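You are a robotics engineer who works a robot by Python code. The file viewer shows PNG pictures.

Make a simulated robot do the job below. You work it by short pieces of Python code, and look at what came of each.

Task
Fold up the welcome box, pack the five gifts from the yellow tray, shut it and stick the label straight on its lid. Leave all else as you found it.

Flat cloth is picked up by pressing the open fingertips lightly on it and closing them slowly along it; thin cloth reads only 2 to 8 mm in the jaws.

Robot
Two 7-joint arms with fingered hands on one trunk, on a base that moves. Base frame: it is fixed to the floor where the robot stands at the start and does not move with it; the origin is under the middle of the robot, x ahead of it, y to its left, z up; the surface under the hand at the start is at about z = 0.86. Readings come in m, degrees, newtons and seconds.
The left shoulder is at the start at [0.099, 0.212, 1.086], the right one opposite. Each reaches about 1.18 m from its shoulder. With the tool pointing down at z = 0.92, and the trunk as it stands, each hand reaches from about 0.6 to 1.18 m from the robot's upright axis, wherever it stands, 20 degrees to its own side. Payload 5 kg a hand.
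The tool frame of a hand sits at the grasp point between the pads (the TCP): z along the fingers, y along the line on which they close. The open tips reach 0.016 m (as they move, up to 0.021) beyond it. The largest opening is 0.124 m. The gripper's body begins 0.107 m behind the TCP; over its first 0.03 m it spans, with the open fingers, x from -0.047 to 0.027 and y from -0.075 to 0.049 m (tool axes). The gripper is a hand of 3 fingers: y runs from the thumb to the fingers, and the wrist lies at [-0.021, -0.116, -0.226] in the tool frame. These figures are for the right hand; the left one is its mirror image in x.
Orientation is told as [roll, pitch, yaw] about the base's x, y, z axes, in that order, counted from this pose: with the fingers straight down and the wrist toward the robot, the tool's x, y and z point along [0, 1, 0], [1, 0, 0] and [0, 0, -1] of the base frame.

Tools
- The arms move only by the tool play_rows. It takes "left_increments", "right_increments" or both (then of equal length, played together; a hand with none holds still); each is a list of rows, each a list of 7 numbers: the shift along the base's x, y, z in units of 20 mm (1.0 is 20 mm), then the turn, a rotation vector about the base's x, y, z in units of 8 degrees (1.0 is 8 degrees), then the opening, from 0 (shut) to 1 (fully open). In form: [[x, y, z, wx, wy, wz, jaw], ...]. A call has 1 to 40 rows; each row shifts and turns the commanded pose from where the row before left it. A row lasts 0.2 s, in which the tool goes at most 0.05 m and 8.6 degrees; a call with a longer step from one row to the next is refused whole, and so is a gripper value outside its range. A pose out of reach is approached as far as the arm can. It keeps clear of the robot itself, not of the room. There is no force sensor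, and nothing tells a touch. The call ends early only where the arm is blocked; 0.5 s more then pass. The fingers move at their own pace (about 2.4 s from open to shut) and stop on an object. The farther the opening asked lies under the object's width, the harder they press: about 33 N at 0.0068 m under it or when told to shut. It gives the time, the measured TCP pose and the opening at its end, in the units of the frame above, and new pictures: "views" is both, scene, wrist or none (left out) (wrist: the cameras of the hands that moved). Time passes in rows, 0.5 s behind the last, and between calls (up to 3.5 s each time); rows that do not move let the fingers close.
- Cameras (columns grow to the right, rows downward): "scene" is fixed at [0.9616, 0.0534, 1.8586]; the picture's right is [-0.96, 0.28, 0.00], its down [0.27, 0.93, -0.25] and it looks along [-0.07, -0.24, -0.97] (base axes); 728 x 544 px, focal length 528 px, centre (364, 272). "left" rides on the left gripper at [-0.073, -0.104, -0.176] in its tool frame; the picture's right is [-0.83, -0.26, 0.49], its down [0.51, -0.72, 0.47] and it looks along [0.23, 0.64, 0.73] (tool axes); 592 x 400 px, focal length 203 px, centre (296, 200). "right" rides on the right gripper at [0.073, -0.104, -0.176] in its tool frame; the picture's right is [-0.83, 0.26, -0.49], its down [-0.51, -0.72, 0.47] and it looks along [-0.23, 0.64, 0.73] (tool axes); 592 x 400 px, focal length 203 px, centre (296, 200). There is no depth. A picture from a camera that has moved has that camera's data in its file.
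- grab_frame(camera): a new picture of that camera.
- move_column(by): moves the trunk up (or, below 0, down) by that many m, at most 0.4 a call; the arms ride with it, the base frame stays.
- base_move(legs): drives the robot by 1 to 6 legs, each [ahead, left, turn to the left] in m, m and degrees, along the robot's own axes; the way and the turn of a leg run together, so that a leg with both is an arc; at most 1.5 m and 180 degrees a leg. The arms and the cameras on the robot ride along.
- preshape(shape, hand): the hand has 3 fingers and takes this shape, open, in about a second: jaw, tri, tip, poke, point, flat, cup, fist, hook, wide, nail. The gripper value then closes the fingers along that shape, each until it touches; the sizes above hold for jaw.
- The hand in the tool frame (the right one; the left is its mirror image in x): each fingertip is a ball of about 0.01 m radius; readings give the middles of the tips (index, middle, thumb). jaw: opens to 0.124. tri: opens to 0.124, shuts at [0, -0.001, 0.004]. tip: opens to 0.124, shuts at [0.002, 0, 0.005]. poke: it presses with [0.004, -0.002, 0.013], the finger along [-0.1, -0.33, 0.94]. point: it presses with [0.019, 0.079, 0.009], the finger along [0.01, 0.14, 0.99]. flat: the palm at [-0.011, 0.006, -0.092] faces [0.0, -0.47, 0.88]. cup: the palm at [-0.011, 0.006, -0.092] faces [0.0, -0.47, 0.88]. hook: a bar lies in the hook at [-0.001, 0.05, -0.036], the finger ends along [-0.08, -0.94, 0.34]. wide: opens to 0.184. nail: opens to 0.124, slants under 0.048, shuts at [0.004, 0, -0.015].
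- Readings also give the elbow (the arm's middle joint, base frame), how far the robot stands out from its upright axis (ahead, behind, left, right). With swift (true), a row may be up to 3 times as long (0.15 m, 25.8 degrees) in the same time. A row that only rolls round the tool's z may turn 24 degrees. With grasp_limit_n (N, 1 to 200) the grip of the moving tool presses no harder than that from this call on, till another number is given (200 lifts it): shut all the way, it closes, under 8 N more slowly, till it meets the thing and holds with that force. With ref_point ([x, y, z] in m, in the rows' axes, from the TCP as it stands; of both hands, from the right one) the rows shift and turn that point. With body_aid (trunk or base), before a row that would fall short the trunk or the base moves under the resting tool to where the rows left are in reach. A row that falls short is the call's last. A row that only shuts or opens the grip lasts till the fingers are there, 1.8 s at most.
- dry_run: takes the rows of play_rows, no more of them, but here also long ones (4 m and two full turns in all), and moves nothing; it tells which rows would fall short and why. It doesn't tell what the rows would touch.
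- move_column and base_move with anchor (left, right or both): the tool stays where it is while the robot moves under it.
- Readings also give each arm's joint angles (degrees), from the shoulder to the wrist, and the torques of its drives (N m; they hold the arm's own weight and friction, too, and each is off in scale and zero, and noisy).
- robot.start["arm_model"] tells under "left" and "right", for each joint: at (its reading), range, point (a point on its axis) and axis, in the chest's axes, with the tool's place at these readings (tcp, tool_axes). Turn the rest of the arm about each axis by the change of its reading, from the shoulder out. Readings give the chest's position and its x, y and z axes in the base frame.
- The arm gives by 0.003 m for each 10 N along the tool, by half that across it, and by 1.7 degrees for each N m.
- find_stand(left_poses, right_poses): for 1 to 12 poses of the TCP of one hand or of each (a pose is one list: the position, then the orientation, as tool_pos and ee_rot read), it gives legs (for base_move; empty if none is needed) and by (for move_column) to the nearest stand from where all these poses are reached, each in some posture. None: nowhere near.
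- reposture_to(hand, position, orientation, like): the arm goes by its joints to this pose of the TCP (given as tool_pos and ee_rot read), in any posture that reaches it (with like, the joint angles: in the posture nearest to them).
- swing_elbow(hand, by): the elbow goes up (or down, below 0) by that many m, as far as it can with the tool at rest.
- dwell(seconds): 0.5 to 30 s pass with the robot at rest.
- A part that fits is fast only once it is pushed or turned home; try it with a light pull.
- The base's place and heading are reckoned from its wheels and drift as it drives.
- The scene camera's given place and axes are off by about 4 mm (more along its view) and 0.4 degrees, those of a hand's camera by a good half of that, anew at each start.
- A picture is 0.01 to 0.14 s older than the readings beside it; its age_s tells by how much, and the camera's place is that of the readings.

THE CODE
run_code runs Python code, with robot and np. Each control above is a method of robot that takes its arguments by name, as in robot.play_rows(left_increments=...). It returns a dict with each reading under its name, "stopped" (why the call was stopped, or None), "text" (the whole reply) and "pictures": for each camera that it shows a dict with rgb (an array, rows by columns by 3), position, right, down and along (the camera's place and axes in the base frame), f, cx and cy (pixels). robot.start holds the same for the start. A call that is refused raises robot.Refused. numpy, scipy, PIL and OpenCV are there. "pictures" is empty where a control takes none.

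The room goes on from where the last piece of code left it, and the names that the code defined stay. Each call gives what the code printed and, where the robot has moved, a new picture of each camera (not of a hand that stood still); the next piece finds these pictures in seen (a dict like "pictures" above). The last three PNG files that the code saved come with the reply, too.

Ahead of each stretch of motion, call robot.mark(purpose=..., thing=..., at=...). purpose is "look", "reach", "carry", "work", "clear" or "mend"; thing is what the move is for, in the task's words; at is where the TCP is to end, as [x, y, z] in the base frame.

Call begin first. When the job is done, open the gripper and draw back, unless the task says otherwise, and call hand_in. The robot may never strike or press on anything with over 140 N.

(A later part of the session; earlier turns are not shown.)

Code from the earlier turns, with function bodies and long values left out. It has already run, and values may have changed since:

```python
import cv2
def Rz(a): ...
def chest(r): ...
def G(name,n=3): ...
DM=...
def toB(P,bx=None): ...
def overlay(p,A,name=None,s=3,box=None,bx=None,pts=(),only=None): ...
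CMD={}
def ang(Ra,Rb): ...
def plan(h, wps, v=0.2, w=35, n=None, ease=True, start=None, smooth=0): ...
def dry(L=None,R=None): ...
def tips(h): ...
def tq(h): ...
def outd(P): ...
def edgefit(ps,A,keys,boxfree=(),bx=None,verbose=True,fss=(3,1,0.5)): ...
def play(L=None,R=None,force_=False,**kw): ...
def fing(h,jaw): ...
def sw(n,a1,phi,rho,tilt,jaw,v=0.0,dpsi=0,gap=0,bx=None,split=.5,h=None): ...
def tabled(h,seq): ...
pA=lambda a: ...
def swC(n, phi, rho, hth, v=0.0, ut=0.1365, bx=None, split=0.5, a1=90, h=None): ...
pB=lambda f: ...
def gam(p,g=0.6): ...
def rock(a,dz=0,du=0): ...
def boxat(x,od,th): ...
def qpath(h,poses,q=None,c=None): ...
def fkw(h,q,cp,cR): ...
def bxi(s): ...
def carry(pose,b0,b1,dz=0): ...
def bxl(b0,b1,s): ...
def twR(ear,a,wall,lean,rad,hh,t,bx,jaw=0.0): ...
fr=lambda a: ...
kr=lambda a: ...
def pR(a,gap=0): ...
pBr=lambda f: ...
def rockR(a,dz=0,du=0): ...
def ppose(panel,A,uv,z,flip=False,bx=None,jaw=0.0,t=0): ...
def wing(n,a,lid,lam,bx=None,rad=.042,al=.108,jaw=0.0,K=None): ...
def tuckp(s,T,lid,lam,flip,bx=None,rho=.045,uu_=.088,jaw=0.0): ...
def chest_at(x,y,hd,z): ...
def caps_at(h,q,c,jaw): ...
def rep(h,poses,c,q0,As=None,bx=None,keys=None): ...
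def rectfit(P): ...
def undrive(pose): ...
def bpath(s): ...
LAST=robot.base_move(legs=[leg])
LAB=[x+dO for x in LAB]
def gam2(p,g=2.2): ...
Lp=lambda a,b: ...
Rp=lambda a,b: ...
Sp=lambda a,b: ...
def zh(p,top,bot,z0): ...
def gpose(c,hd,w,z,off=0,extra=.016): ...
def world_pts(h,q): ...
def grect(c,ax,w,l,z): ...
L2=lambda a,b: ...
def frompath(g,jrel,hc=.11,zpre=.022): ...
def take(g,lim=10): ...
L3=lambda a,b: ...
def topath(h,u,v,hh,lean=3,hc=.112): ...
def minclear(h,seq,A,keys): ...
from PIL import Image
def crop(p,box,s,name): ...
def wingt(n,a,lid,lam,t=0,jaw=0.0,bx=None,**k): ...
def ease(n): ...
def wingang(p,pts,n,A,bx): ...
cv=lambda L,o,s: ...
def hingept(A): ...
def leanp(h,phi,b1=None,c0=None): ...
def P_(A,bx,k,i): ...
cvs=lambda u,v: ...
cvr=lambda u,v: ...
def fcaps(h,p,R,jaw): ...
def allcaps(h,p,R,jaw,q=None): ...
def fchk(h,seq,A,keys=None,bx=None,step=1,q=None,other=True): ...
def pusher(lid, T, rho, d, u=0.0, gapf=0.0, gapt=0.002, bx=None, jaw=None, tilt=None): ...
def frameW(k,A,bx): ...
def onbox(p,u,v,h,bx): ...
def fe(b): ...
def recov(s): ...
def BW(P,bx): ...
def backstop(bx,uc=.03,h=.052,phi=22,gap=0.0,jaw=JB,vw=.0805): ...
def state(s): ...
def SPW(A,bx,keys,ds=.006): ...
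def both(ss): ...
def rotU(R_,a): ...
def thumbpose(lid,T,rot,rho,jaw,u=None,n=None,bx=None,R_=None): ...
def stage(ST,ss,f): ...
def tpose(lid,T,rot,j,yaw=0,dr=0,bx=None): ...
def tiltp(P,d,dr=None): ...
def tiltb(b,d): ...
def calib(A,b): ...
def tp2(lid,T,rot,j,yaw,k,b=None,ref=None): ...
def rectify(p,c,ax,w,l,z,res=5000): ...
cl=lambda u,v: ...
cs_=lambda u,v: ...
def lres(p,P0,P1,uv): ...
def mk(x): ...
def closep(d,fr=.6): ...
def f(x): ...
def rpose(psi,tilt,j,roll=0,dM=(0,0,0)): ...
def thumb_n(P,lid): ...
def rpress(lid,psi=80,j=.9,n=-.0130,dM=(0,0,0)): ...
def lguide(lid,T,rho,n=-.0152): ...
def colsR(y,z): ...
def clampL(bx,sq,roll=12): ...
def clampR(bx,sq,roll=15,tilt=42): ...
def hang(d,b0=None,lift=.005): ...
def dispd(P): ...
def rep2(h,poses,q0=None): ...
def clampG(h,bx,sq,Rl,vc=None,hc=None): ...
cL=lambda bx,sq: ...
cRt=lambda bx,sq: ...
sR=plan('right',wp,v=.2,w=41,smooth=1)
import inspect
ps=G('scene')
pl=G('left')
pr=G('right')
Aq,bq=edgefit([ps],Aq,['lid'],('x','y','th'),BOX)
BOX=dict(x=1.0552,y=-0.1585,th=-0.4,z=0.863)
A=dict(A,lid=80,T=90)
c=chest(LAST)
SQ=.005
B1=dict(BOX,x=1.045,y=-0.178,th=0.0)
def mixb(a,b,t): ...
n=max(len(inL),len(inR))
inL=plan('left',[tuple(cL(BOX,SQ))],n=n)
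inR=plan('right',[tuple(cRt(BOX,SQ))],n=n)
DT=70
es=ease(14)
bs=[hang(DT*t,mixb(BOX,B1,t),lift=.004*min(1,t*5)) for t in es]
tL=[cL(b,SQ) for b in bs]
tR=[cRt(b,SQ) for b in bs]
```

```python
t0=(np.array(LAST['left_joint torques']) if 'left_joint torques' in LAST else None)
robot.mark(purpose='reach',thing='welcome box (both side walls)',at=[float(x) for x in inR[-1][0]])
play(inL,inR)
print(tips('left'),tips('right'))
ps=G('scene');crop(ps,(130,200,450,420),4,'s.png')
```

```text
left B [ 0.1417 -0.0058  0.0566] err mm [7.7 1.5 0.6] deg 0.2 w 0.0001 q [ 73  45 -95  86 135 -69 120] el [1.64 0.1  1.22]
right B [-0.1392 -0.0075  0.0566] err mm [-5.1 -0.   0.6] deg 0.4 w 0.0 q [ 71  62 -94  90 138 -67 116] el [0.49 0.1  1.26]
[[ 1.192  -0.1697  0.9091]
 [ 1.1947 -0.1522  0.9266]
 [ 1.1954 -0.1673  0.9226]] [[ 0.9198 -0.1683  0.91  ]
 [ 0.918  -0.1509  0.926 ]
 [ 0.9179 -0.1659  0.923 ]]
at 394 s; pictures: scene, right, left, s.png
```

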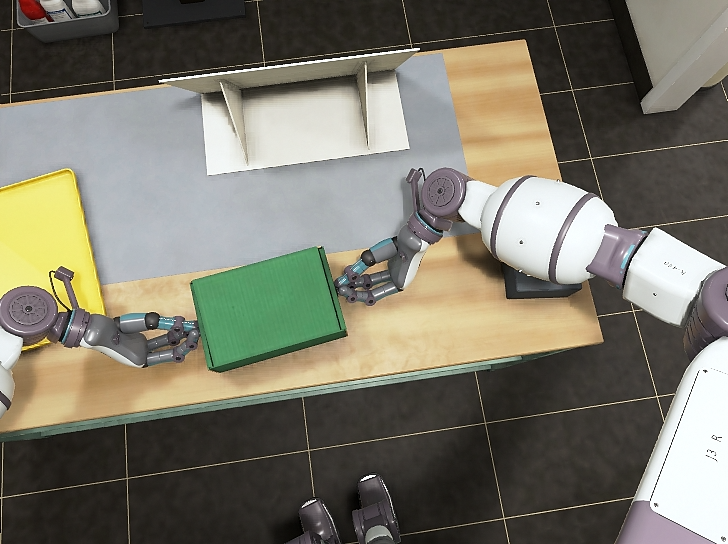

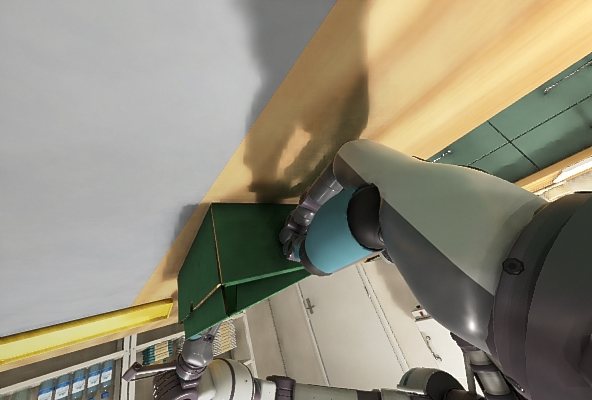

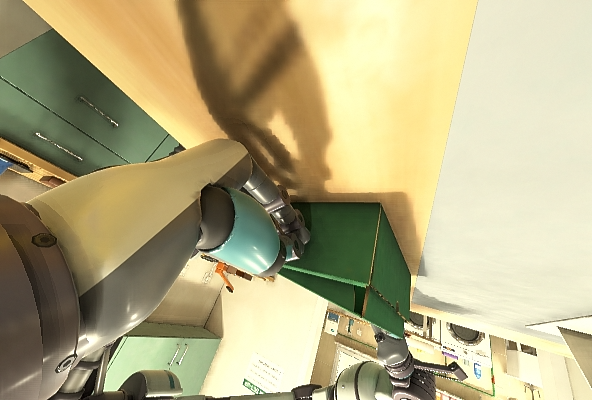

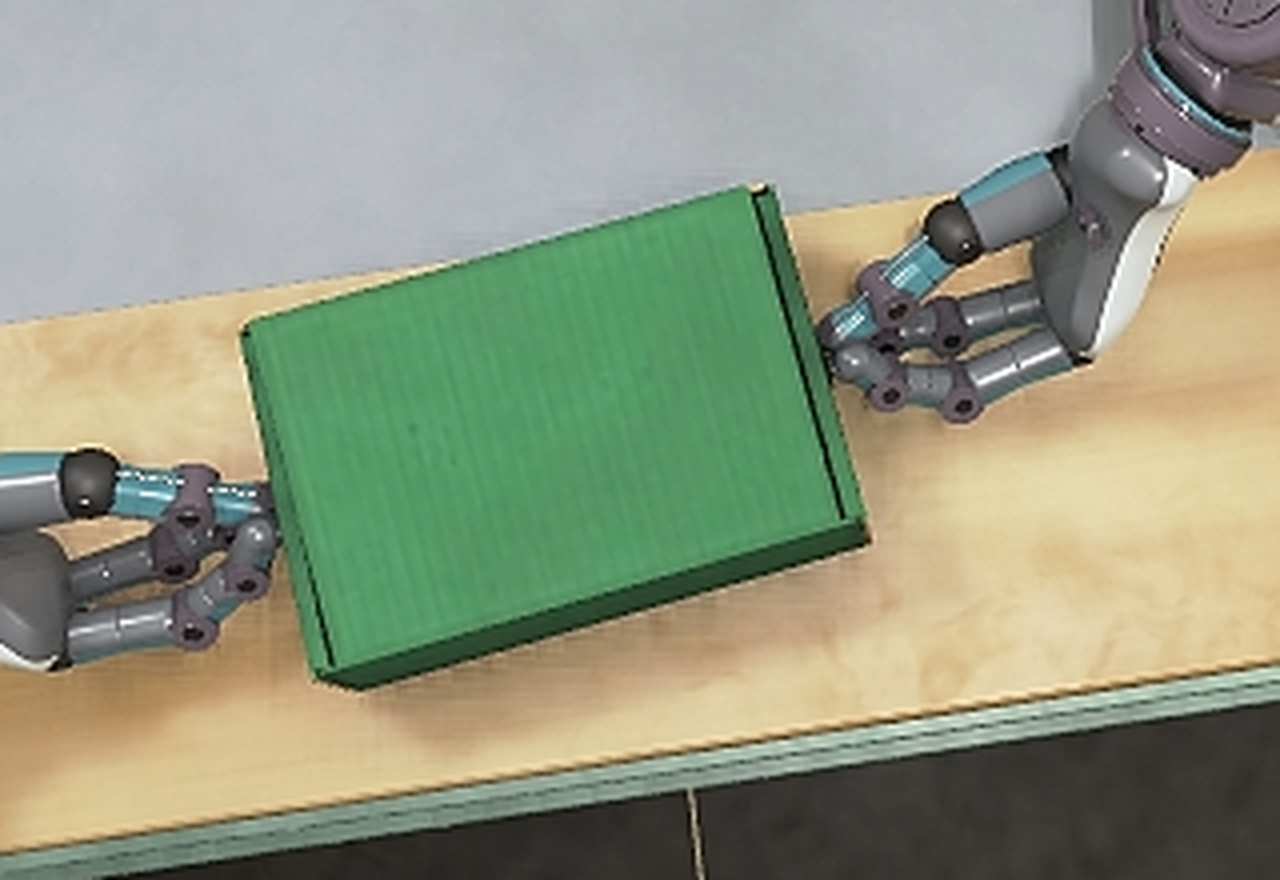

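```python
robot.mark(purpose='mend',thing='welcome box (tip it back so the sleep mask leaves the front wall)',at=[float(x) for x in tR[-1][0]])
play(tL,tR)
ps=G('scene');pl=G('left');pr=G('right')
Aq,bq=edgefit([ps],A,['lid'],('x','y','th','rx','z'),bs[-1])
overlay(ps,Aq,'s.png',4,(130,180,450,420),bq)
Image.fromarray(cv2.resize(pl['rgb'],None,fx=2,fy=2,interpolation=cv2.INTER_CUBIC)).save('l.png')
```

```text
left B [ 0.1295 -0.0164  0.1025] err mm [ 5.6 -1.3 -0.8] deg 0.3 w 0.0001 q [ 70  58 -96 112  93 -15 105] el [1.71 0.19 1.24]
right B [-0.1498 -0.0178  0.1041] err mm [-5.7 -0.8  0.8] deg 0.3 w 0.0 q [ 57  76 -84 113 124 -15  72] el [0.43 0.21 1.28]
{'lid': 78.7} {'x': 1.0458, 'y': -0.2254, 'z': 0.9496, 'th': -0.1441, 'rx': -69.861, 'ry': 0.0} inl 0.96
at 397 s; pictures: scene, right, left, s.png, l.png
```

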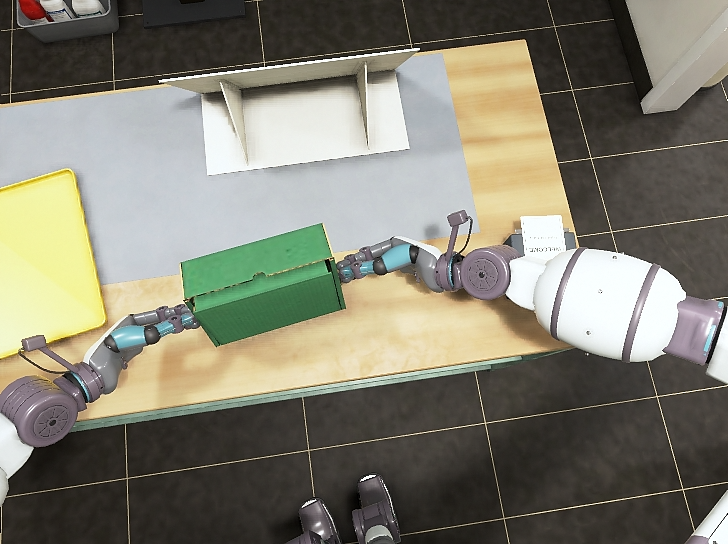

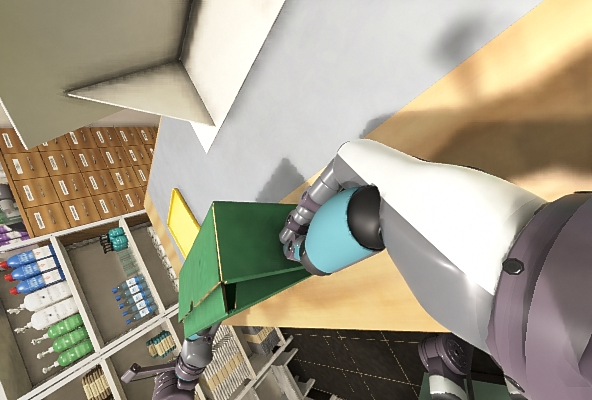

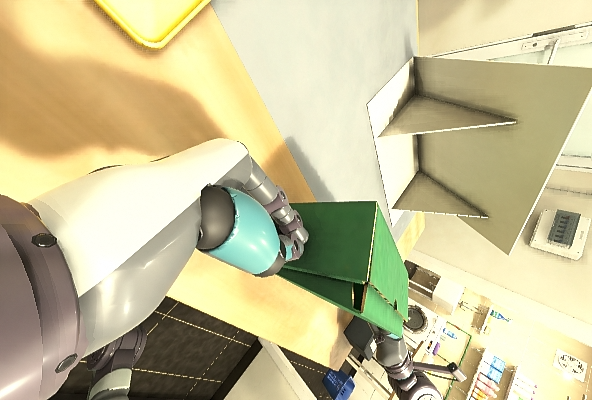

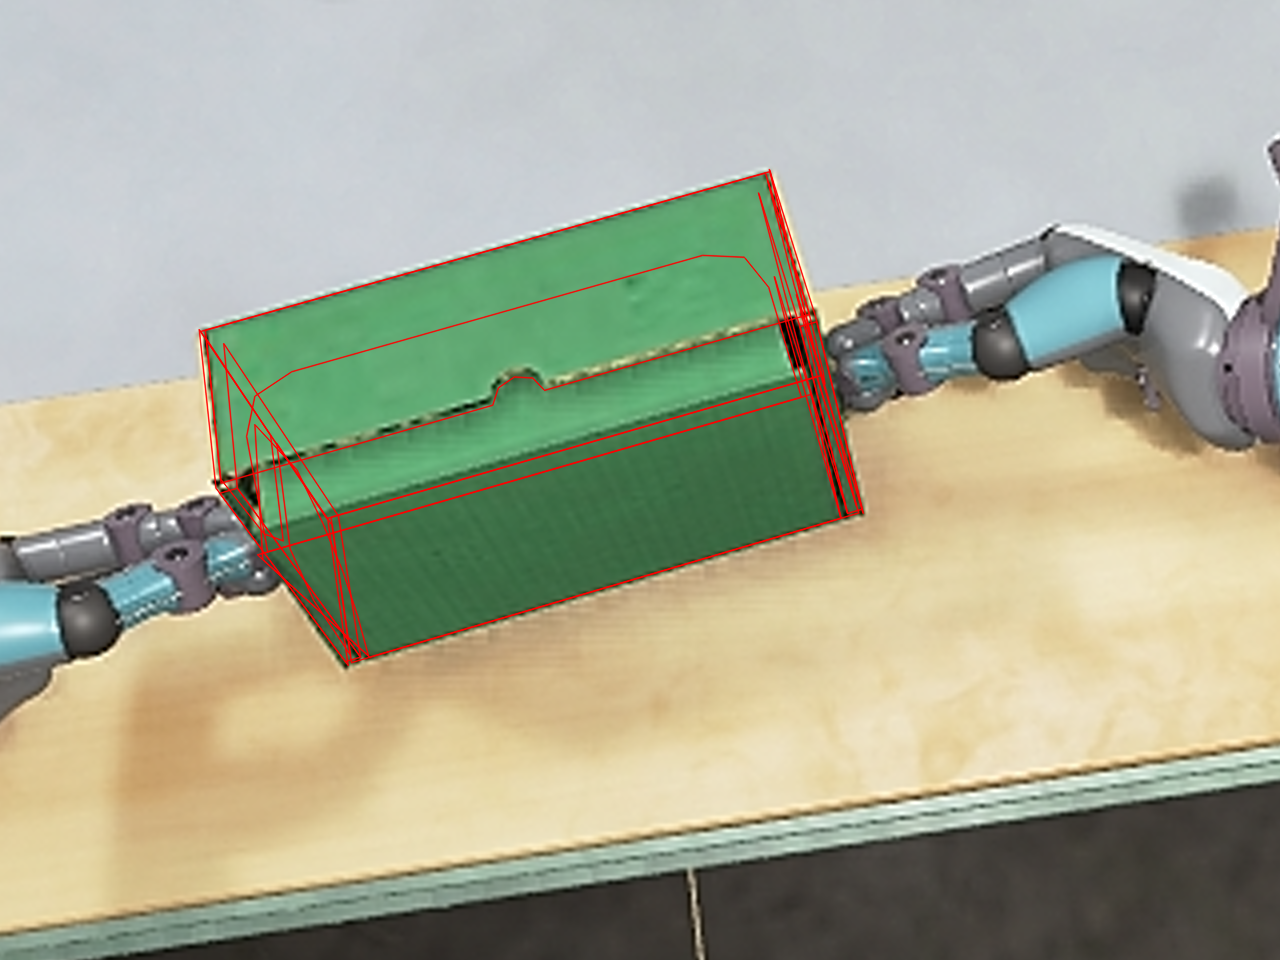

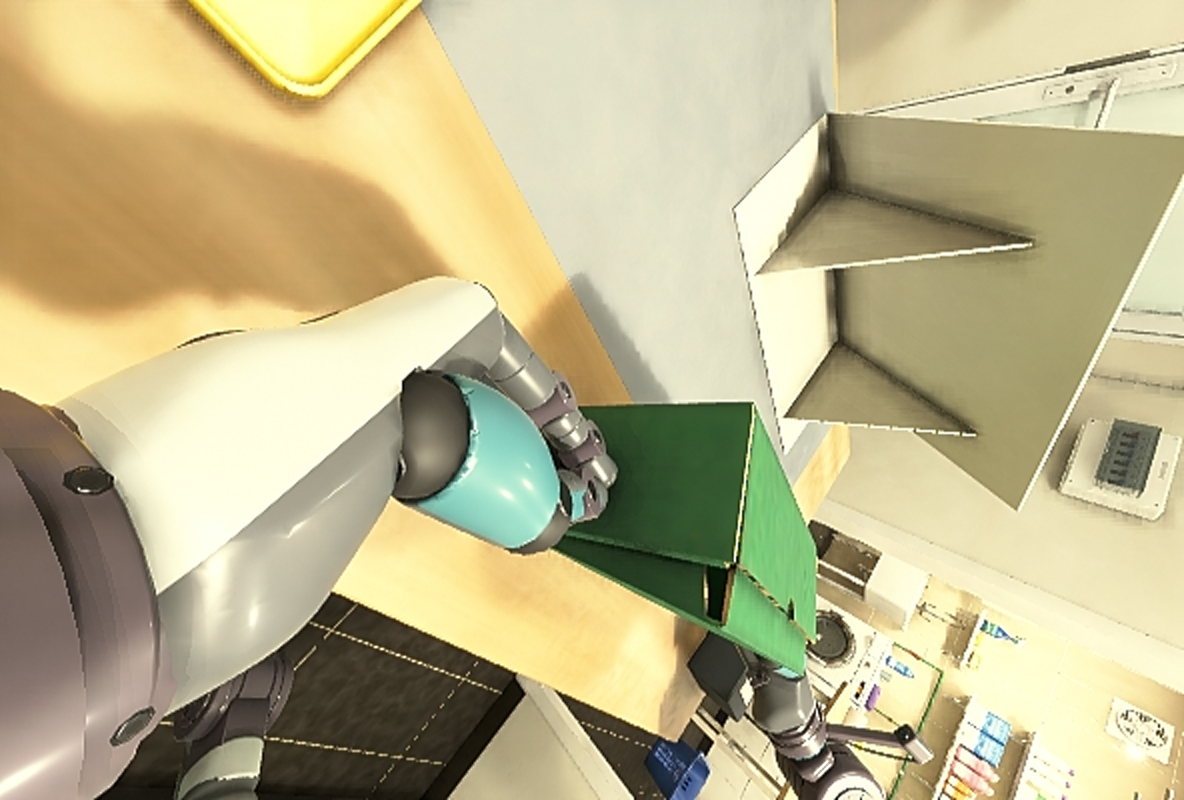

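```python
ps70=ps
B2=dict(B1,x=1.04,y=-0.182)
es=ease(14)
bs=[hang(DT*(1-t),mixb(B1,B2,t),lift=.004*min(1,(1-t)*5)) for t in es]
tL=[cL(b,SQ) for b in bs];tR=[cRt(b,SQ) for b in bs]
robot.mark(purpose='carry',thing='welcome box (set it level on the table)',at=[float(x) for x in tR[-1][0]])
play(tL,tR)
ps=G('scene');pl=G('left');pr=G('right')
Aq,bq=edgefit([ps],A,['lid'],('x','y','th','rx'),B2)
overlay(ps,Aq,'s.png',4,(130,180,450,420),bq)
crop(ps70,(480,190,620,290),8,'d.png')
```

```text
left B [ 0.1251 -0.0304  0.0574] err mm [ 6.1 -0.4  1.4] deg 0.4 w 0.0001 q [ 74  42 -94  83 135 -69 121] el [1.63 0.08 1.22]
right B [-0.154  -0.0319  0.0566] err mm [-5.   0.1  0.6] deg 0.4 w 0.0 q [ 72  60 -94  86 139 -71 114] el [0.5  0.09 1.26]
{'lid': 77.6} {'x': 1.0434, 'y': -0.183, 'th': -0.1316, 'z': 0.863, 'rx': 0.1119, 'ry': 0.0} inl 0.81
at 400 s; pictures: scene, right, left, s.png, d.png
```

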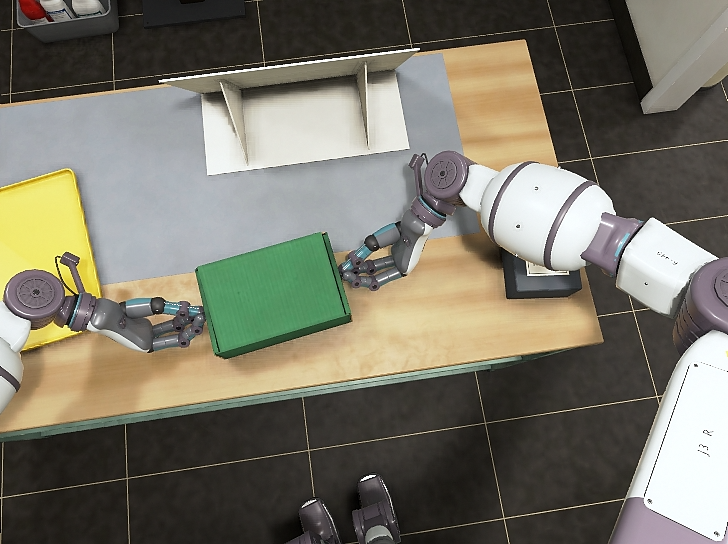

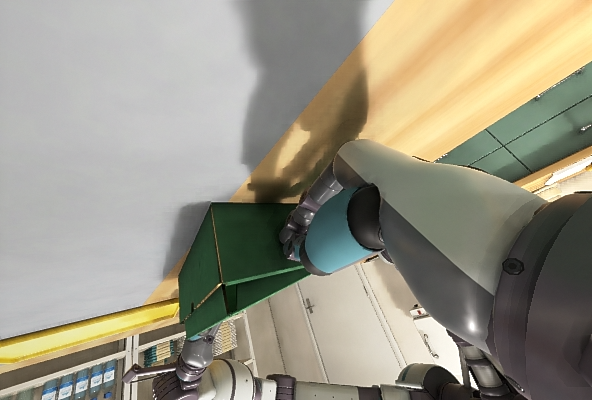

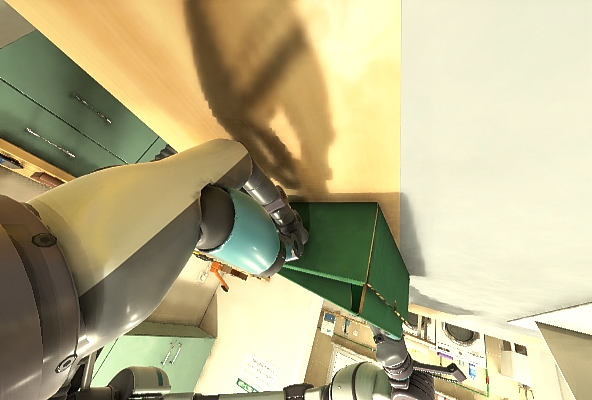

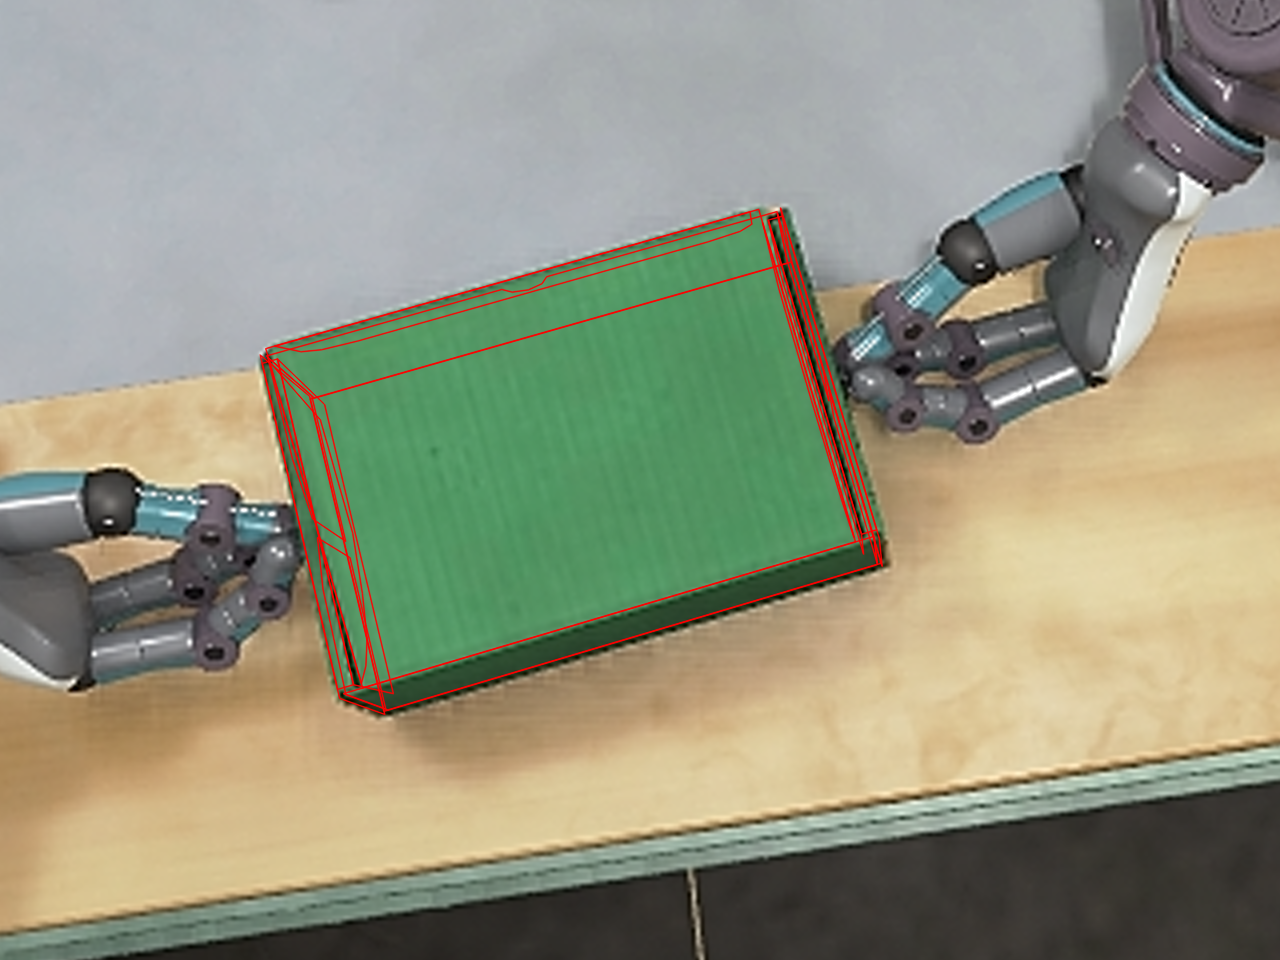

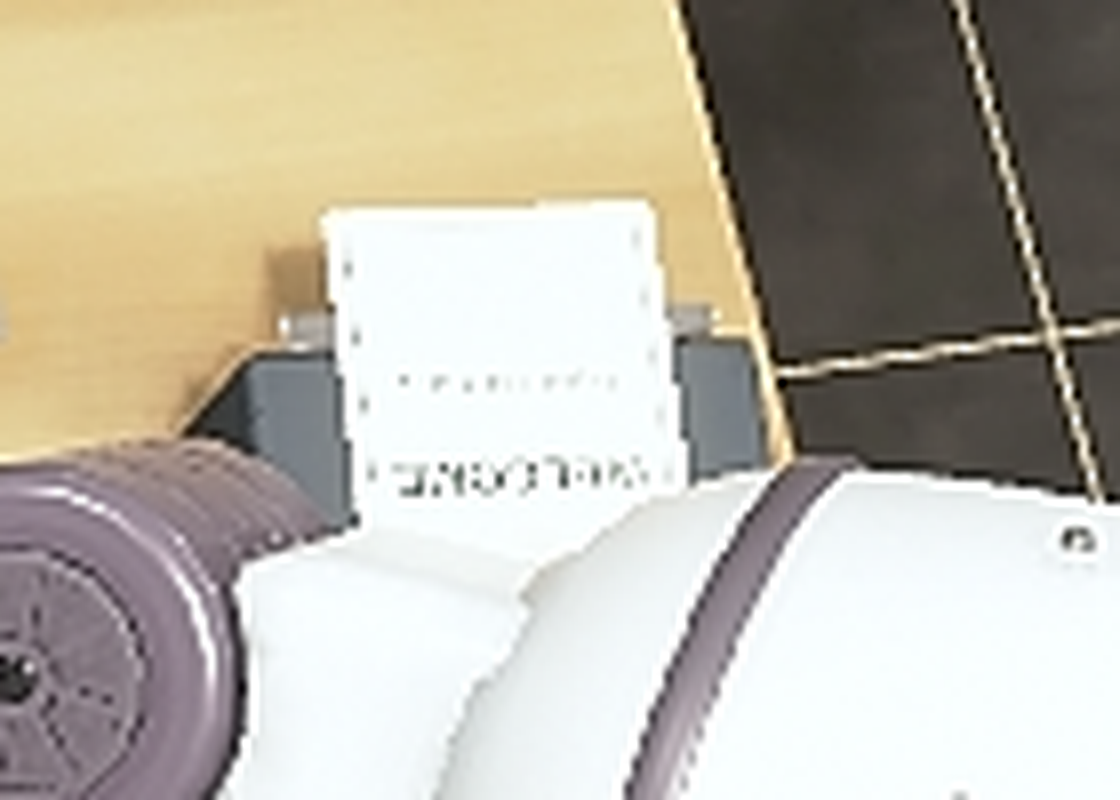

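```python
print(LAB)
BOX=dict(x=1.042,y=-0.183,th=-0.1,z=0.863)
def TR(psi,el,roll=0):
    # thumb-on-top frame: z heading psi, pitched down by el, rolled about z
    p,e=np.radians([psi,el]);z=np.array([np.cos(e)*np.cos(p),np.cos(e)*np.sin(p),-np.sin(e)]);y=np.array([-np.sin(e)*np.cos(p),-np.sin(e)*np.sin(p),-np.cos(e)])
    return np.c_[np.cross(y,z),y,z]@Rz(roll)
print(np.round(CMD['left'][1],2),np.round(TR(180,0,36),2),np.round(TR(180,0,-36),2))
```

```text
[array([ 0.5636, -0.1884,  0.9324]), array([ 0.4882, -0.1685,  0.9311]), array([ 0.5189, -0.0558,  0.937 ]), array([ 0.5935, -0.0761,  0.9368])]
[[ 0.    0.1  -1.  ]
 [ 0.81  0.58  0.06]
 [ 0.59 -0.81 -0.08]] [[ 0.   -0.   -1.  ]
 [ 0.81 -0.59  0.  ]
 [-0.59 -0.81  0.  ]] [[ 0.    0.   -1.  ]
 [ 0.81  0.59  0.  ]
 [ 0.59 -0.81  0.  ]]
at 400 s; pictures: none, as the robot has not moved
```

```python
c=chest(LAST)
pP=BW((0,-.055,.095),BOX)
for psi,el,ro in [(180,50,-36),(200,50,-36),(200,50,-60),(210,50,-90),(200,60,-90),(220,50,-60),(220,55,-110)]:
    R=TR(psi,el,ro)
    mid=[BW((.165,-.01,.12),BOX),TR((180+psi)/2,el/2,(ro-36)/2),0]
    print(psi,el,ro,qpath('left',[mid,[pP,R,0]],None,c)[-1], 'wrist',np.round(pP+R@[.021,-.116,-.226],2))
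    cs=allcaps('left',pP,R,0);print('   ',sorted((round(min(a[2],b_[2])-r_-pP[2],3),k) for k,(a,b_,r_) in cs.items())[:4])
print('right')
e=(LAB[2]+LAB[3]-LAB[0]-LAB[1]);e[2]=0;e/=np.linalg.norm(e);w_=np.array([e[1],-e[0],0]);print(e,w_,np.degrees(np.arctan2(w_[1],w_[0])))
pg=LAB[1]+e*.011+w_*.012
for psi in(-15,-30,-40):
    poses=[[np.array([.86,-.215,.97]),TR(0,0,30),0],[np.array([.62,-.25,1.04]),TR(-10,0,10),0],[pg-w_*.05+[0,-.02,.05],TR(psi,0,0),0],[pg-w_*.04,TR(psi,0,0),0],[pg,TR(psi,0,0),0]]
    rep2('right',poses)
```

```text
180 50 -36 ([96, 18, -110, 83, 114, -74, 172], np.float64(0.0)) wrist [ 1.11 -0.29  1.2 ]
    [(np.float64(-0.022), 'i0'), (np.float64(-0.013), 'm0'), (np.float64(-0.009), 't0'), (np.float64(-0.005), 'idx1')]
200 50 -36 ([116, 6, -142, 88, 150, -46, 172], np.float64(0.0)) wrist [ 1.12 -0.26  1.2 ]
    [(np.float64(-0.022), 'i0'), (np.float64(-0.013), 'm0'), (np.float64(-0.009), 't0'), (np.float64(-0.005), 'idx1')]
200 50 -60 ([111, 11, -139, 83, 164, -52, 172], np.float64(0.005)) wrist [ 1.15 -0.29  1.18]
    [(np.float64(-0.021), 'i0'), (np.float64(-0.011), 't0'), (np.float64(-0.008), 'm0'), (np.float64(-0.001), 'idx1')]
210 50 -90 ([91, 31, -117, 88, 164, -42, 172], np.float64(0.024)) wrist [ 1.21 -0.27  1.14]
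    [(np.float64(-0.019), 'i0'), (np.float64(-0.015), 't0'), (np.float64(-0.004), 'm0'), (np.float64(0.008), 'idx1')]
200 60 -90 ([100, 21, -128, 79, 164, -57, 172], np.float64(0.027)) wrist [ 1.17 -0.31  1.16]
    [(np.float64(-0.018), 'i0'), (np.float64(-0.015), 't0'), (np.float64(-0.006), 'm0'), (np.float64(0.013), 'idx1')]
220 50 -60 ([107, 21, -134, 92, 164, -36, 172], np.float64(0.016)) wrist [ 1.17 -0.25  1.18]
    [(np.float64(-0.021), 'i0'), (np.float64(-0.011), 't0'), (np.float64(-0.008), 'm0'), (np.float64(-0.001), 'idx1')]
220 55 -110 ([63, 41, -91, 101, 164, -14, 172], np.float64(0.036)) wrist [ 1.23 -0.23  1.13]
    [(np.float64(-0.017), 'i0'), (np.float64(-0.017), 't0'), (np.float64(-0.004), 'm0'), (np.float64(0.01), 'thumb1')]
right
[0.2597 0.9657 0.    ] [ 0.9657 -0.2597  0.    ] -15.053944836958097
r [72, 64, -91, 85, 143, -72, 108] 0.0 [(np.float64(0.058), 'idx1'), (np.float64(0.059), 'hand'), (np.float64(0.071), 'i0')] disp (np.float64(0.088), 'neck')
r [72, 78, -86, 74, 147, -75, 87] 0.0 [(np.float64(0.126), 'hand'), (np.float64(0.127), 'idx1'), (np.float64(0.132), 'mid1')] disp (np.float64(0.052), 'hand')
r [62, 83, -89, 62, 159, -76, 60] 0.0 [(np.float64(0.065), 'hand'), (np.float64(0.069), 'idx1'), (np.float64(0.069), 'mid1')] disp (np.float64(0.024), 'm0')
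r [58, 82, -91, 61, 163, -73, 55] 0.0 [(np.float64(0.02), 'hand'), (np.float64(0.024), 'idx1'), (np.float64(0.024), 'mid1')] disp (np.float64(-0.008), 'm0')
r [58, 83, -90, 67, 162, -68, 58] 0.0 [(np.float64(0.021), 'hand'), (np.float64(0.025), 'idx1'), (np.float64(0.025), 'mid1')] disp (np.float64(-0.01), 'i0')
r [72, 64, -91, 85, 143, -72, 108] 0.0 [(np.float64(0.058), 'idx1'), (np.float64(0.059), 'hand'), (np.float64(0.071), 'i0')] disp (np.float64(0.088), 'neck')
r [72, 78, -86, 74, 147, -75, 87] 0.0 [(np.float64(0.126), 'hand'), (np.float64(0.127), 'idx1'), (np.float64(0.132), 'mid1')] disp (np.float64(0.052), 'hand')
r [118, 92, -147, 75, 164, -59, 68] 0.001 [(np.float64(0.067), 'hand'), (np.float64(0.071), 'idx1'), (np.float64(0.071), 'mid1')] disp (np.float64(0.022), 'm0')
r [114, 92, -147, 78, 164, -53, 66] 0.009 [(np.float64(0.032), 'hand'), (np.float64(0.033), 'i0'), (np.float64(0.033), 'm0')] disp (np.float64(-0.01), 'm0')
r [114, 91, -147, 82, 164, -49, 67] 0.007 [(np.float64(0.031), 'hand'), (np.float64(0.033), 'i0'), (np.float64(0.033), 'm0')] disp (np.float64(-0.013), 'mid1')
r [72, 64, -91, 85, 143, -72, 108] 0.0 [(np.float64(0.058), 'idx1'), (np.float64(0.059), 'hand'), (np.float64(0.071), 'i0')] disp (np.float64(0.088), 'neck')
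r [72, 78, -86, 74, 147, -75, 87] 0.0 [(np.float64(0.126), 'hand'), (np.float64(0.127), 'idx1'), (np.float64(0.132), 'mid1')] disp (np.float64(0.052), 'hand')
r [105, 96, -132, 82, 164, -48, 73] 0.0 [(np.float64(0.074), 'hand'), (np.float64(0.078), 'idx1'), (np.float64(0.078), 'mid1')] disp (np.float64(0.021), 'm0')
r [116, 96, -147, 83, 164, -44, 71] 0.005 [(np.float64(0.029), 'hand'), (np.float64(0.033), 'i0'), (np.float64(0.033), 'idx1')] disp (np.float64(-0.01), 'm0')
r [115, 95, -147, 87, 164, -40, 72] 0.004 [(np.float64(0.024), 'hand'), (np.float64(0.028), 'idx1'), (np.float64(0.028), 'mid1')] disp (np.float64(-0.013), 'mid1')
at 400 s; pictures: none, as the robot has not moved
```

```python
for psi,el,ro,j in [(180,25,0,.6),(190,30,0,.6),(200,30,0,.6),(210,30,0,.6),(200,35,0,.6),(200,30,-20,.6),(180,45,30,0),(180,50,60,0),(180,55,90,0),(200,50,60,0),(200,55,90,0)]:
    R=TR(psi,el,ro)
    cs=allcaps('left',np.zeros(3),R,j);lows=sorted((round(float(min(a[2],b_[2])-r_),3),k) for k,(a,b_,r_) in cs.items())
    g=.0095+.062*j;p=BW((0,-.055,.081+.0095),BOX)-R@[0.0035,g,.005]
    mid=[BW((.165,-.01,.13),BOX),TR((180+psi)/2,el/2,(ro-36)/2),0]
    print(psi,el,ro,j,qpath('left',[mid,[p,R,0]],None,c), 'wrist',np.round(p+R@[.021,-.116,-.226],2),lows[:4],round(ang(R,CMD['left'][1])))
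```

```text
180 25 0 0.6 [([82, 51, -95, 98, 121, -59, 127], np.float64(0.0)), ([90, 31, -101, 98, 96, -51, 147], np.float64(0.0))] wrist [ 1.18 -0.22  1.2 ] [(-0.059, 'idx1'), (-0.059, 'mid1'), (-0.055, 'i0'), (-0.055, 'm0')] 41
190 30 0 0.6 [([83, 52, -97, 102, 117, -55, 135], np.float64(0.0)), ([93, 29, -104, 101, 88, -52, 166], np.float64(0.0))] wrist [ 1.16 -0.2   1.21] [(-0.054, 'idx1'), (-0.054, 'mid1'), (-0.053, 'i0'), (-0.053, 'm0')] 43
200 30 0 0.6 [([84, 54, -97, 104, 115, -51, 140], np.float64(0.0)), ([62, 27, -65, 104, 63, -80, 172], np.float64(0.0))] wrist [ 1.15 -0.18  1.21] [(-0.054, 'idx1'), (-0.054, 'mid1'), (-0.053, 'i0'), (-0.053, 'm0')] 44
210 30 0 0.6 [([84, 55, -99, 107, 112, -47, 147], np.float64(0.0)), ([124, 7, -147, 104, 127, -14, 172], np.float64(0.004))] wrist [ 1.14 -0.16  1.21] [(-0.054, 'idx1'), (-0.054, 'mid1'), (-0.053, 'i0'), (-0.053, 'm0')] 48
200 35 0 0.6 [([85, 53, -98, 105, 113, -52, 143], np.float64(0.0)), ([61, 24, -63, 102, 61, -88, 172], np.float64(0.0))] wrist [ 1.13 -0.19  1.22] [(-0.051, 'i0'), (-0.051, 'm0'), (-0.048, 'idx1'), (-0.048, 'mid1')] 46
200 30 -20 0.6 [([84, 52, -97, 101, 123, -56, 143], np.float64(0.0)), ([107, 23, -123, 96, 119, -39, 172], np.float64(0.0))] wrist [ 1.17 -0.23  1.21] [(-0.053, 'i0'), (-0.053, 'idx1'), (-0.046, 'm0'), (-0.045, 'mid1')] 35
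180 45 30 0 [([87, 52, -99, 106, 103, -54, 132], np.float64(0.0)), ([92, 28, -106, 106, 63, -58, 149], np.float64(0.0))] wrist [ 1.13 -0.16  1.19] [(-0.025, 'm0'), (-0.016, 'i0'), (-0.012, 'mid1'), (-0.008, 't0')] 75
180 50 60 0 [([86, 54, -99, 111, 91, -48, 129], np.float64(0.0)), ([87, 32, -105, 111, 40, -54, 134], np.float64(0.0))] wrist [ 1.15 -0.12  1.16] [(-0.025, 'm0'), (-0.012, 'i0'), (-0.011, 't0'), (-0.005, 'mid1')] 102
180 55 90 0 [([84, 56, -99, 114, 77, -43, 127], np.float64(0.0)), ([82, 37, -103, 111, 26, -41, 112], np.float64(0.0))] wrist [ 1.19 -0.11  1.13] [(-0.023, 'm0'), (-0.015, 't0'), (-0.009, 'i0'), (0.006, 'mid1')] 130
200 50 60 0 [([87, 55, -101, 115, 81, -46, 147], np.float64(0.0)), ([89, 27, -108, 113, 35, -69, 159], np.float64(0.0))] wrist [ 1.11 -0.09  1.16] [(-0.025, 'm0'), (-0.012, 'i0'), (-0.011, 't0'), (-0.005, 'mid1')] 95
200 55 90 0 [([84, 56, -99, 118, 65, -44, 146], np.float64(0.0)), ([85, 31, -108, 115, 17, -62, 137], np.float64(0.0))] wrist [ 1.14 -0.07  1.13] [(-0.023, 'm0'), (-0.015, 't0'), (-0.009, 'i0'), (0.006, 'mid1')] 121
at 400 s; pictures: none, as the robot has not moved
```

```python
print(DM)
A=dict(A,lid=78.5,T=100)
RP=TR(180,38,0);JP=.6
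def lpress(u,v,h,R=RP,j=JP,bx=None):
    g=.0095+.062*j
    return [BW((u,v,h+.0095),bx or BOX)-R@[-.0085,g,.005],R,j]
relL=cL(B2,-.012);relR=cRt(B2,-.014)
over=lpress(0,-.058,.122)
sL=plan('left',[(*relL,.06),(relL[0]+[0.004,-.005,.085],TR(180,12,-22),.2),(over[0]+[.06,0,.025],TR(180,32,-4),.5),(*over,.12),(*lpress(0,-.058,.108),.06)],v=.2,w=38,smooth=2)
sR=plan('right',[(*relR,.06)])
print(len(sL),len(sR),dry(sL,sR))
_=fchk('left',sL,A,step=1)
```

```text
{'a': 0.1215, 'b': 0.0785, 'hf': 0.0775, 'hb': 0.0795, 'ea': 0.1195, 'el': 0.0745, 'ho': 0.0795, 'st': 0.007, 'hi': 0.075, 'll': 0.153, 'lw': 0.111, 'wl': 0.069, 'tl': 0.072, 'tw': 0.107}
13 3 every row is in reach
left fingertips at the last pose, as now bent (base frame): [[1.018, -0.24, 1.013], [1.017, -0.217, 1.017], [1.015, -0.231, 1.023]]
right fingertips at the last pose, as now bent (base frame): [[0.891, -0.193, 0.91], [0.888, -0.176, 0.926], [0.889, -0.191, 0.923]]
0 [ 0.137 -0.006  0.057] 0.0 [ 74  42 -94  83 135 -69 121] 0.0 [(-0.001, 't0', 'L1'), (0.001, 't0', 'FL')] (0.317, 'thumb1', 'thumb1') low 0.021 eas 0.32
1 [ 0.143 -0.007  0.066] 0.0 [ 74  43 -94  83 136 -70 121] 0.0 [(0.005, 't0', 'L1'), (0.006, 't0', 'L2')] (0.323, 'thumb1', 'thumb1') low 0.029 eas 0.32
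2 [ 0.147 -0.008  0.086] 0.05 [ 77  45 -94  87 133 -67 123] 0.0 [(0.013, 'i0', 'L1'), (0.013, 'm0', 'L1')] (0.327, 'thumb1', 'thumb1') low 0.047 eas 0.31
3 [ 0.145 -0.012  0.115] 0.15 [ 80  48 -95  94 127 -63 127] 0.0 [(0.016, 'i0', 'L1'), (0.016, 'i0', 'L2')] (0.328, 'thumb1', 'thumb1') low 0.072 eas 0.3
4 [ 0.13  -0.018  0.142] 0.24 [ 84  47 -96  98 120 -60 133] 0.0 [(0.017, 'i0', 'WL'), (0.018, 'i0', 'lid')] (0.319, 'thumb1', 'thumb1') low 0.097 eas 0.28
5 [ 0.104 -0.027  0.163] 0.32 [ 89  45 -98 101 114 -60 139] 0.0 [(0.021, 'i0', 'WL'), (0.021, 'i0', 'lid')] (0.299, 'thumb1', 'thumb1') low 0.117 eas 0.25
6 [ 0.073 -0.037  0.178] 0.41 [  93   40 -100  102  107  -60  145] 0.0 [(0.029, 'i0', 'lid'), (0.03, 'i0', 'WL')] (0.274, 'thumb1', 'thumb1') low 0.133 eas 0.23
7 [ 0.043 -0.045  0.186] 0.49 [  96   36 -102  103  100  -61  151] 0.0 [(0.033, 'i0', 'lid'), (0.033, 'idx1', 'lid')] (0.251, 'thumb1', 'thumb1') low 0.142 eas 0.22
8 [ 0.017 -0.048  0.186] 0.53 [  98   32 -102  102   98  -62  153] 0.0 [(0.03, 'i0', 'lid'), (0.031, 'i0', 'T')] (0.229, 'thumb1', 'thumb1') low 0.141 eas 0.21
9 [-0.004 -0.049  0.179] 0.57 [  98   29 -103  101   96  -62  156] 0.0 [(0.022, 'i0', 'lid'), (0.023, 'i0', 'T')] (0.207, 'thumb1', 'thumb1') low 0.133 eas 0.21
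10 [-0.018 -0.05   0.17 ] 0.6 [  98   27 -104  101   94  -62  157] 0.0 [(0.013, 'i0', 'lid'), (0.014, 'i0', 'T')] (0.19, 'thumb1', 'thumb1') low 0.123 eas 0.21
11 [-0.024 -0.05   0.163] 0.6 [  98   26 -104  100   93  -62  157] 0.0 [(0.006, 'i0', 'lid'), (0.009, 'i0', 'T')] (0.181, 'thumb1', 'thumb1') low 0.116 eas 0.2
12 [-0.025 -0.05   0.157] 0.6 [  97   26 -105  100   93  -61  157] 0.0 [(0.0, 'i0', 'lid'), (0.005, 'idx1', 'lid')] (0.176, 'thumb1', 'thumb1') low 0.111 eas 0.2
at 400 s; pictures: scene
```

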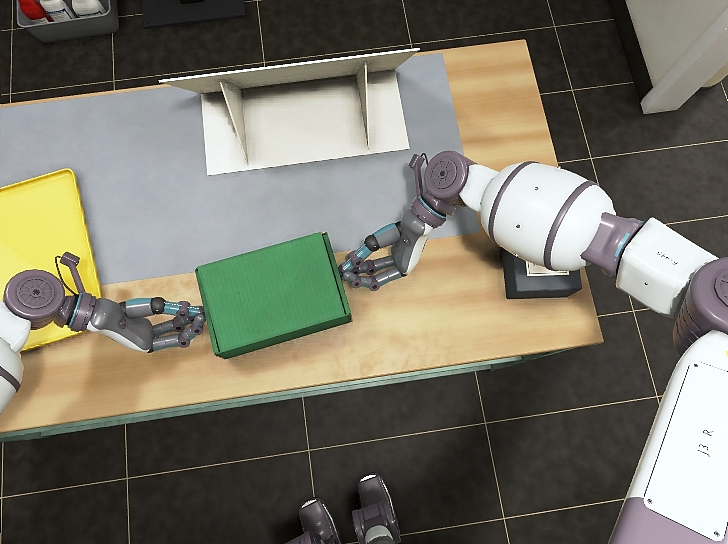

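```python
r1=plan('left',[(*relL,.05)],n=3)
s2=plan('left',[(relL[0]+[0.008,-.005,.09],TR(180,12,-22),.2),(over[0]+[.06,0,.028],TR(180,32,-4),.5),(*over,.12),(*lpress(0,-.058,.110),.06)],v=.2,w=38,smooth=2,start=r1[-1])
sL=r1+s2
robot.mark(purpose='reach',thing='lid of the welcome box',at=[float(x) for x in sL[-1][0]])
play(sL,sR)
ps=G('scene');pl=G('left');pr=G('right')
crop(pr,(140,170,340,370),5,'r.png')
Image.fromarray(cv2.resize(pl['rgb'],None,fx=2,fy=2,interpolation=cv2.INTER_CUBIC)).save('l.png')
print(toB(tips('left')[0]),toB(tips('left')[1]))
```

```text
left B [-0.022  -0.0489  0.1603] err mm [2.8 0.6 0.9] deg 0.1 w 0.0713 q [  98   26 -106  100   94  -61  157] el [ 1.52 -0.03  1.37]
right B [-0.1562 -0.007   0.0564] err mm [-1.2 -0.3  0.4] deg 0.2 w 0.0 q [ 71  61 -94  85 140 -72 113] el [0.5  0.1  1.25]
[ 0.003  -0.0582  0.1202] [ 0.0031 -0.0327  0.1197]
at 404 s; pictures: scene, right, left, r.png, l.png
```

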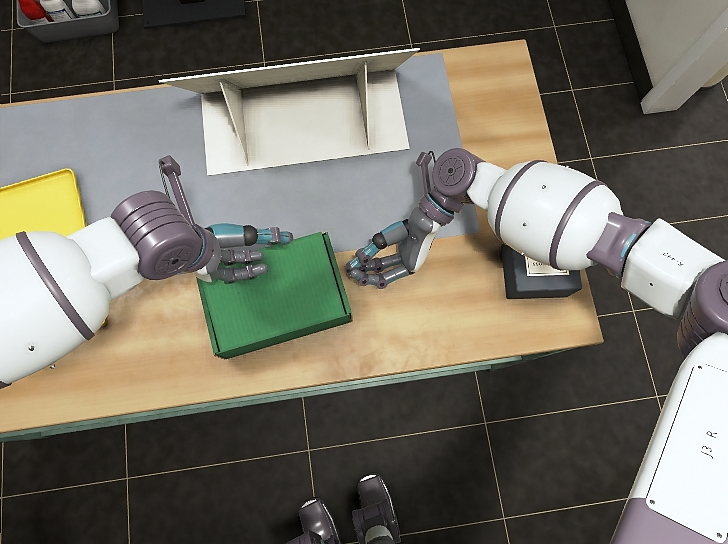

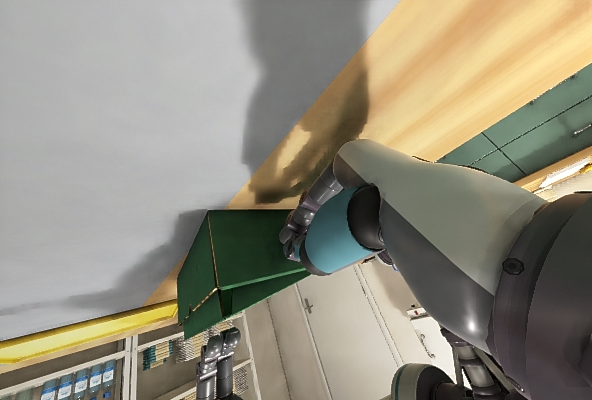

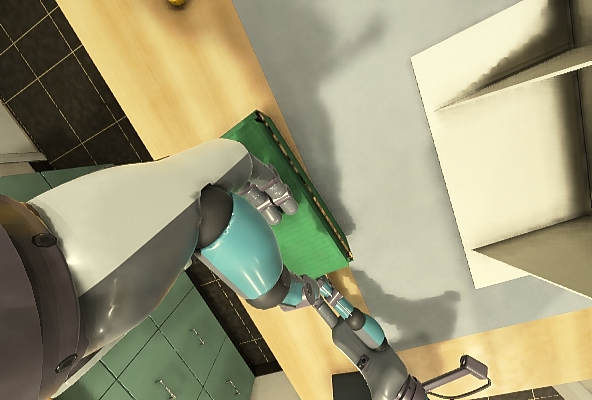

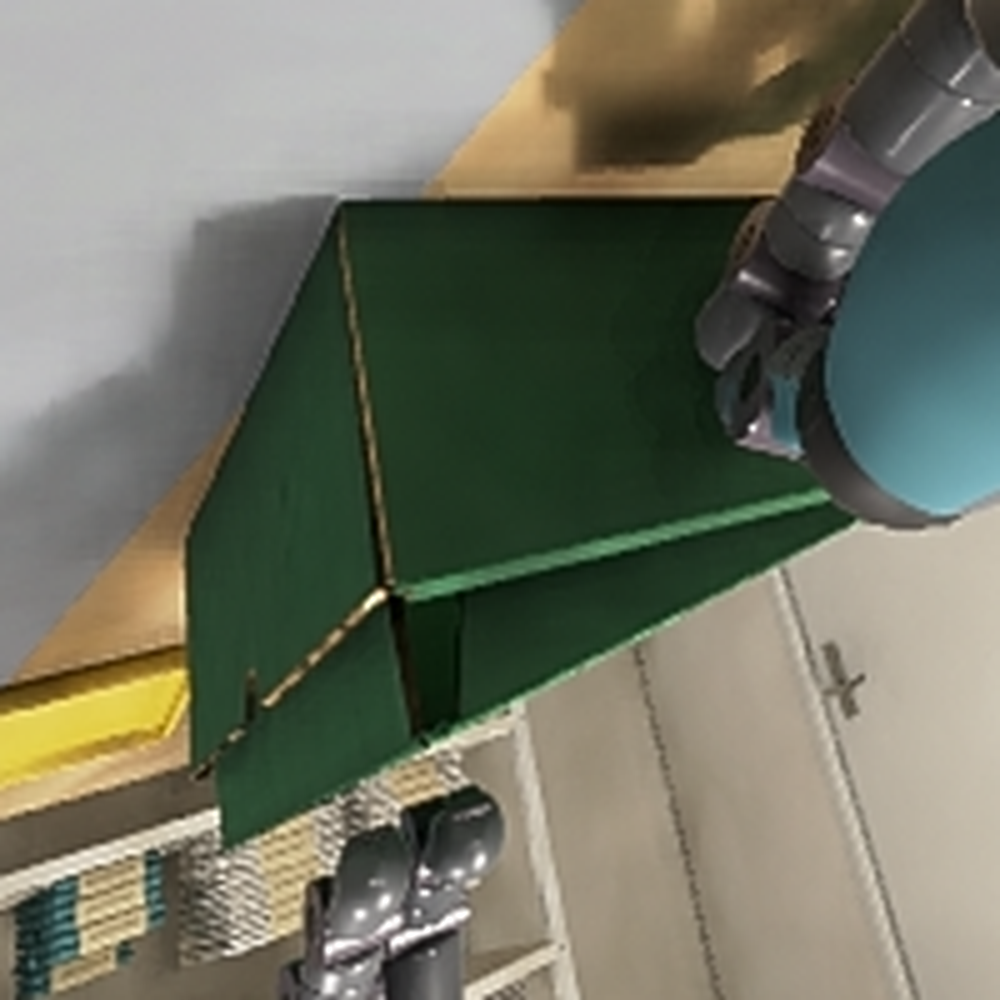

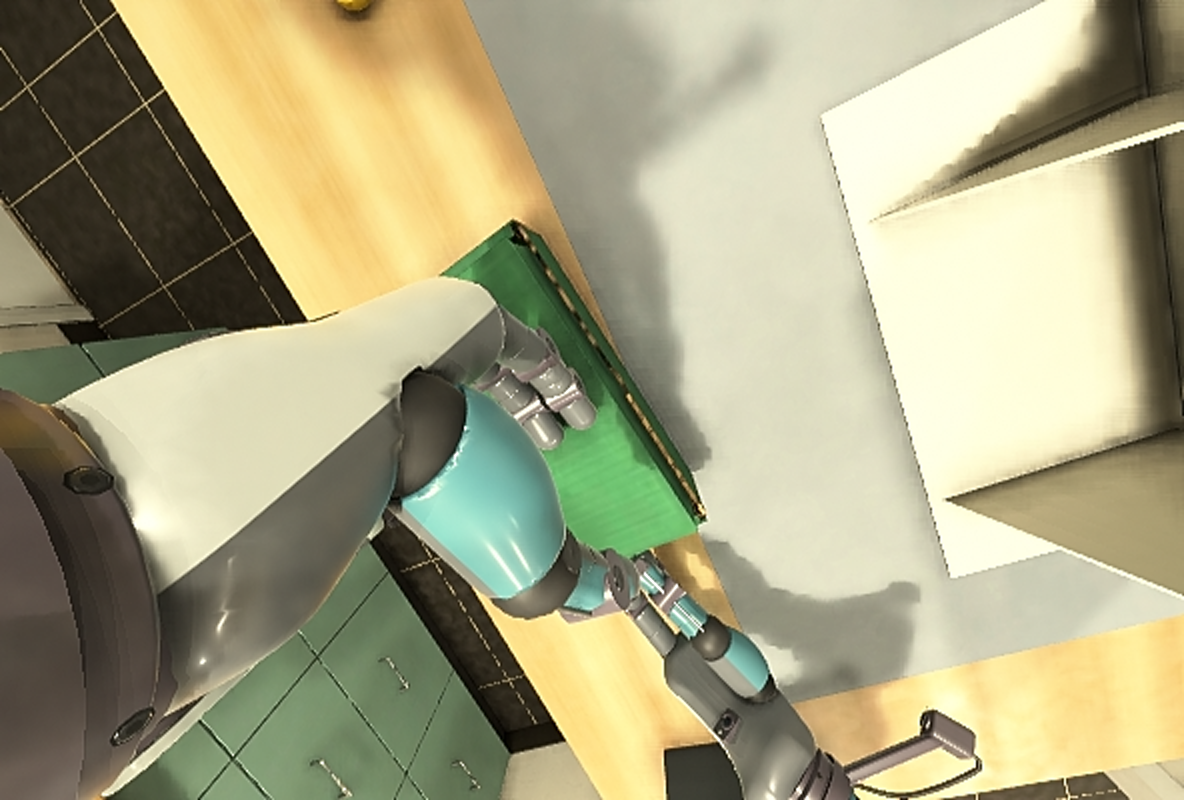

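```python
tg=lpress(0,-.058,.081)
robot.mark(purpose='work',thing='lid of the welcome box (press it shut)',at=[float(x) for x in tg[0]])
t0=tq('left')
play(plan('left',[(*tg,.025)]))
print(tq('left')-t0)
ps=G('scene');pl=G('left');pr=G('right')
crop(pr,(140,170,340,370),5,'r.png')
crop(pl,(200,90,400,290),5,'l.png')
print(toB(tips('left')[0]),toB(tips('left')[1]),LAST['left_fingertips'])
```

```text
left B [-0.0224 -0.05    0.1335] err mm [ 2.4 -0.5  3.1] deg 0.8 w 0.0725 q [  97   25 -107   99   92  -60  157] el [ 1.51 -0.03  1.36]
[-4.4  -0.5  -4.65 -0.71  0.28 -0.32  0.09]
[ 0.0031 -0.0593  0.0937] [ 0.0011 -0.0354  0.0975] [[-0.0093, 0.047, 0.0049], [0.0146, 0.0428, 0.0042], [0.0, -0.048, 0.0028]]
at 406 s; pictures: scene, left, r.png, l.png
```

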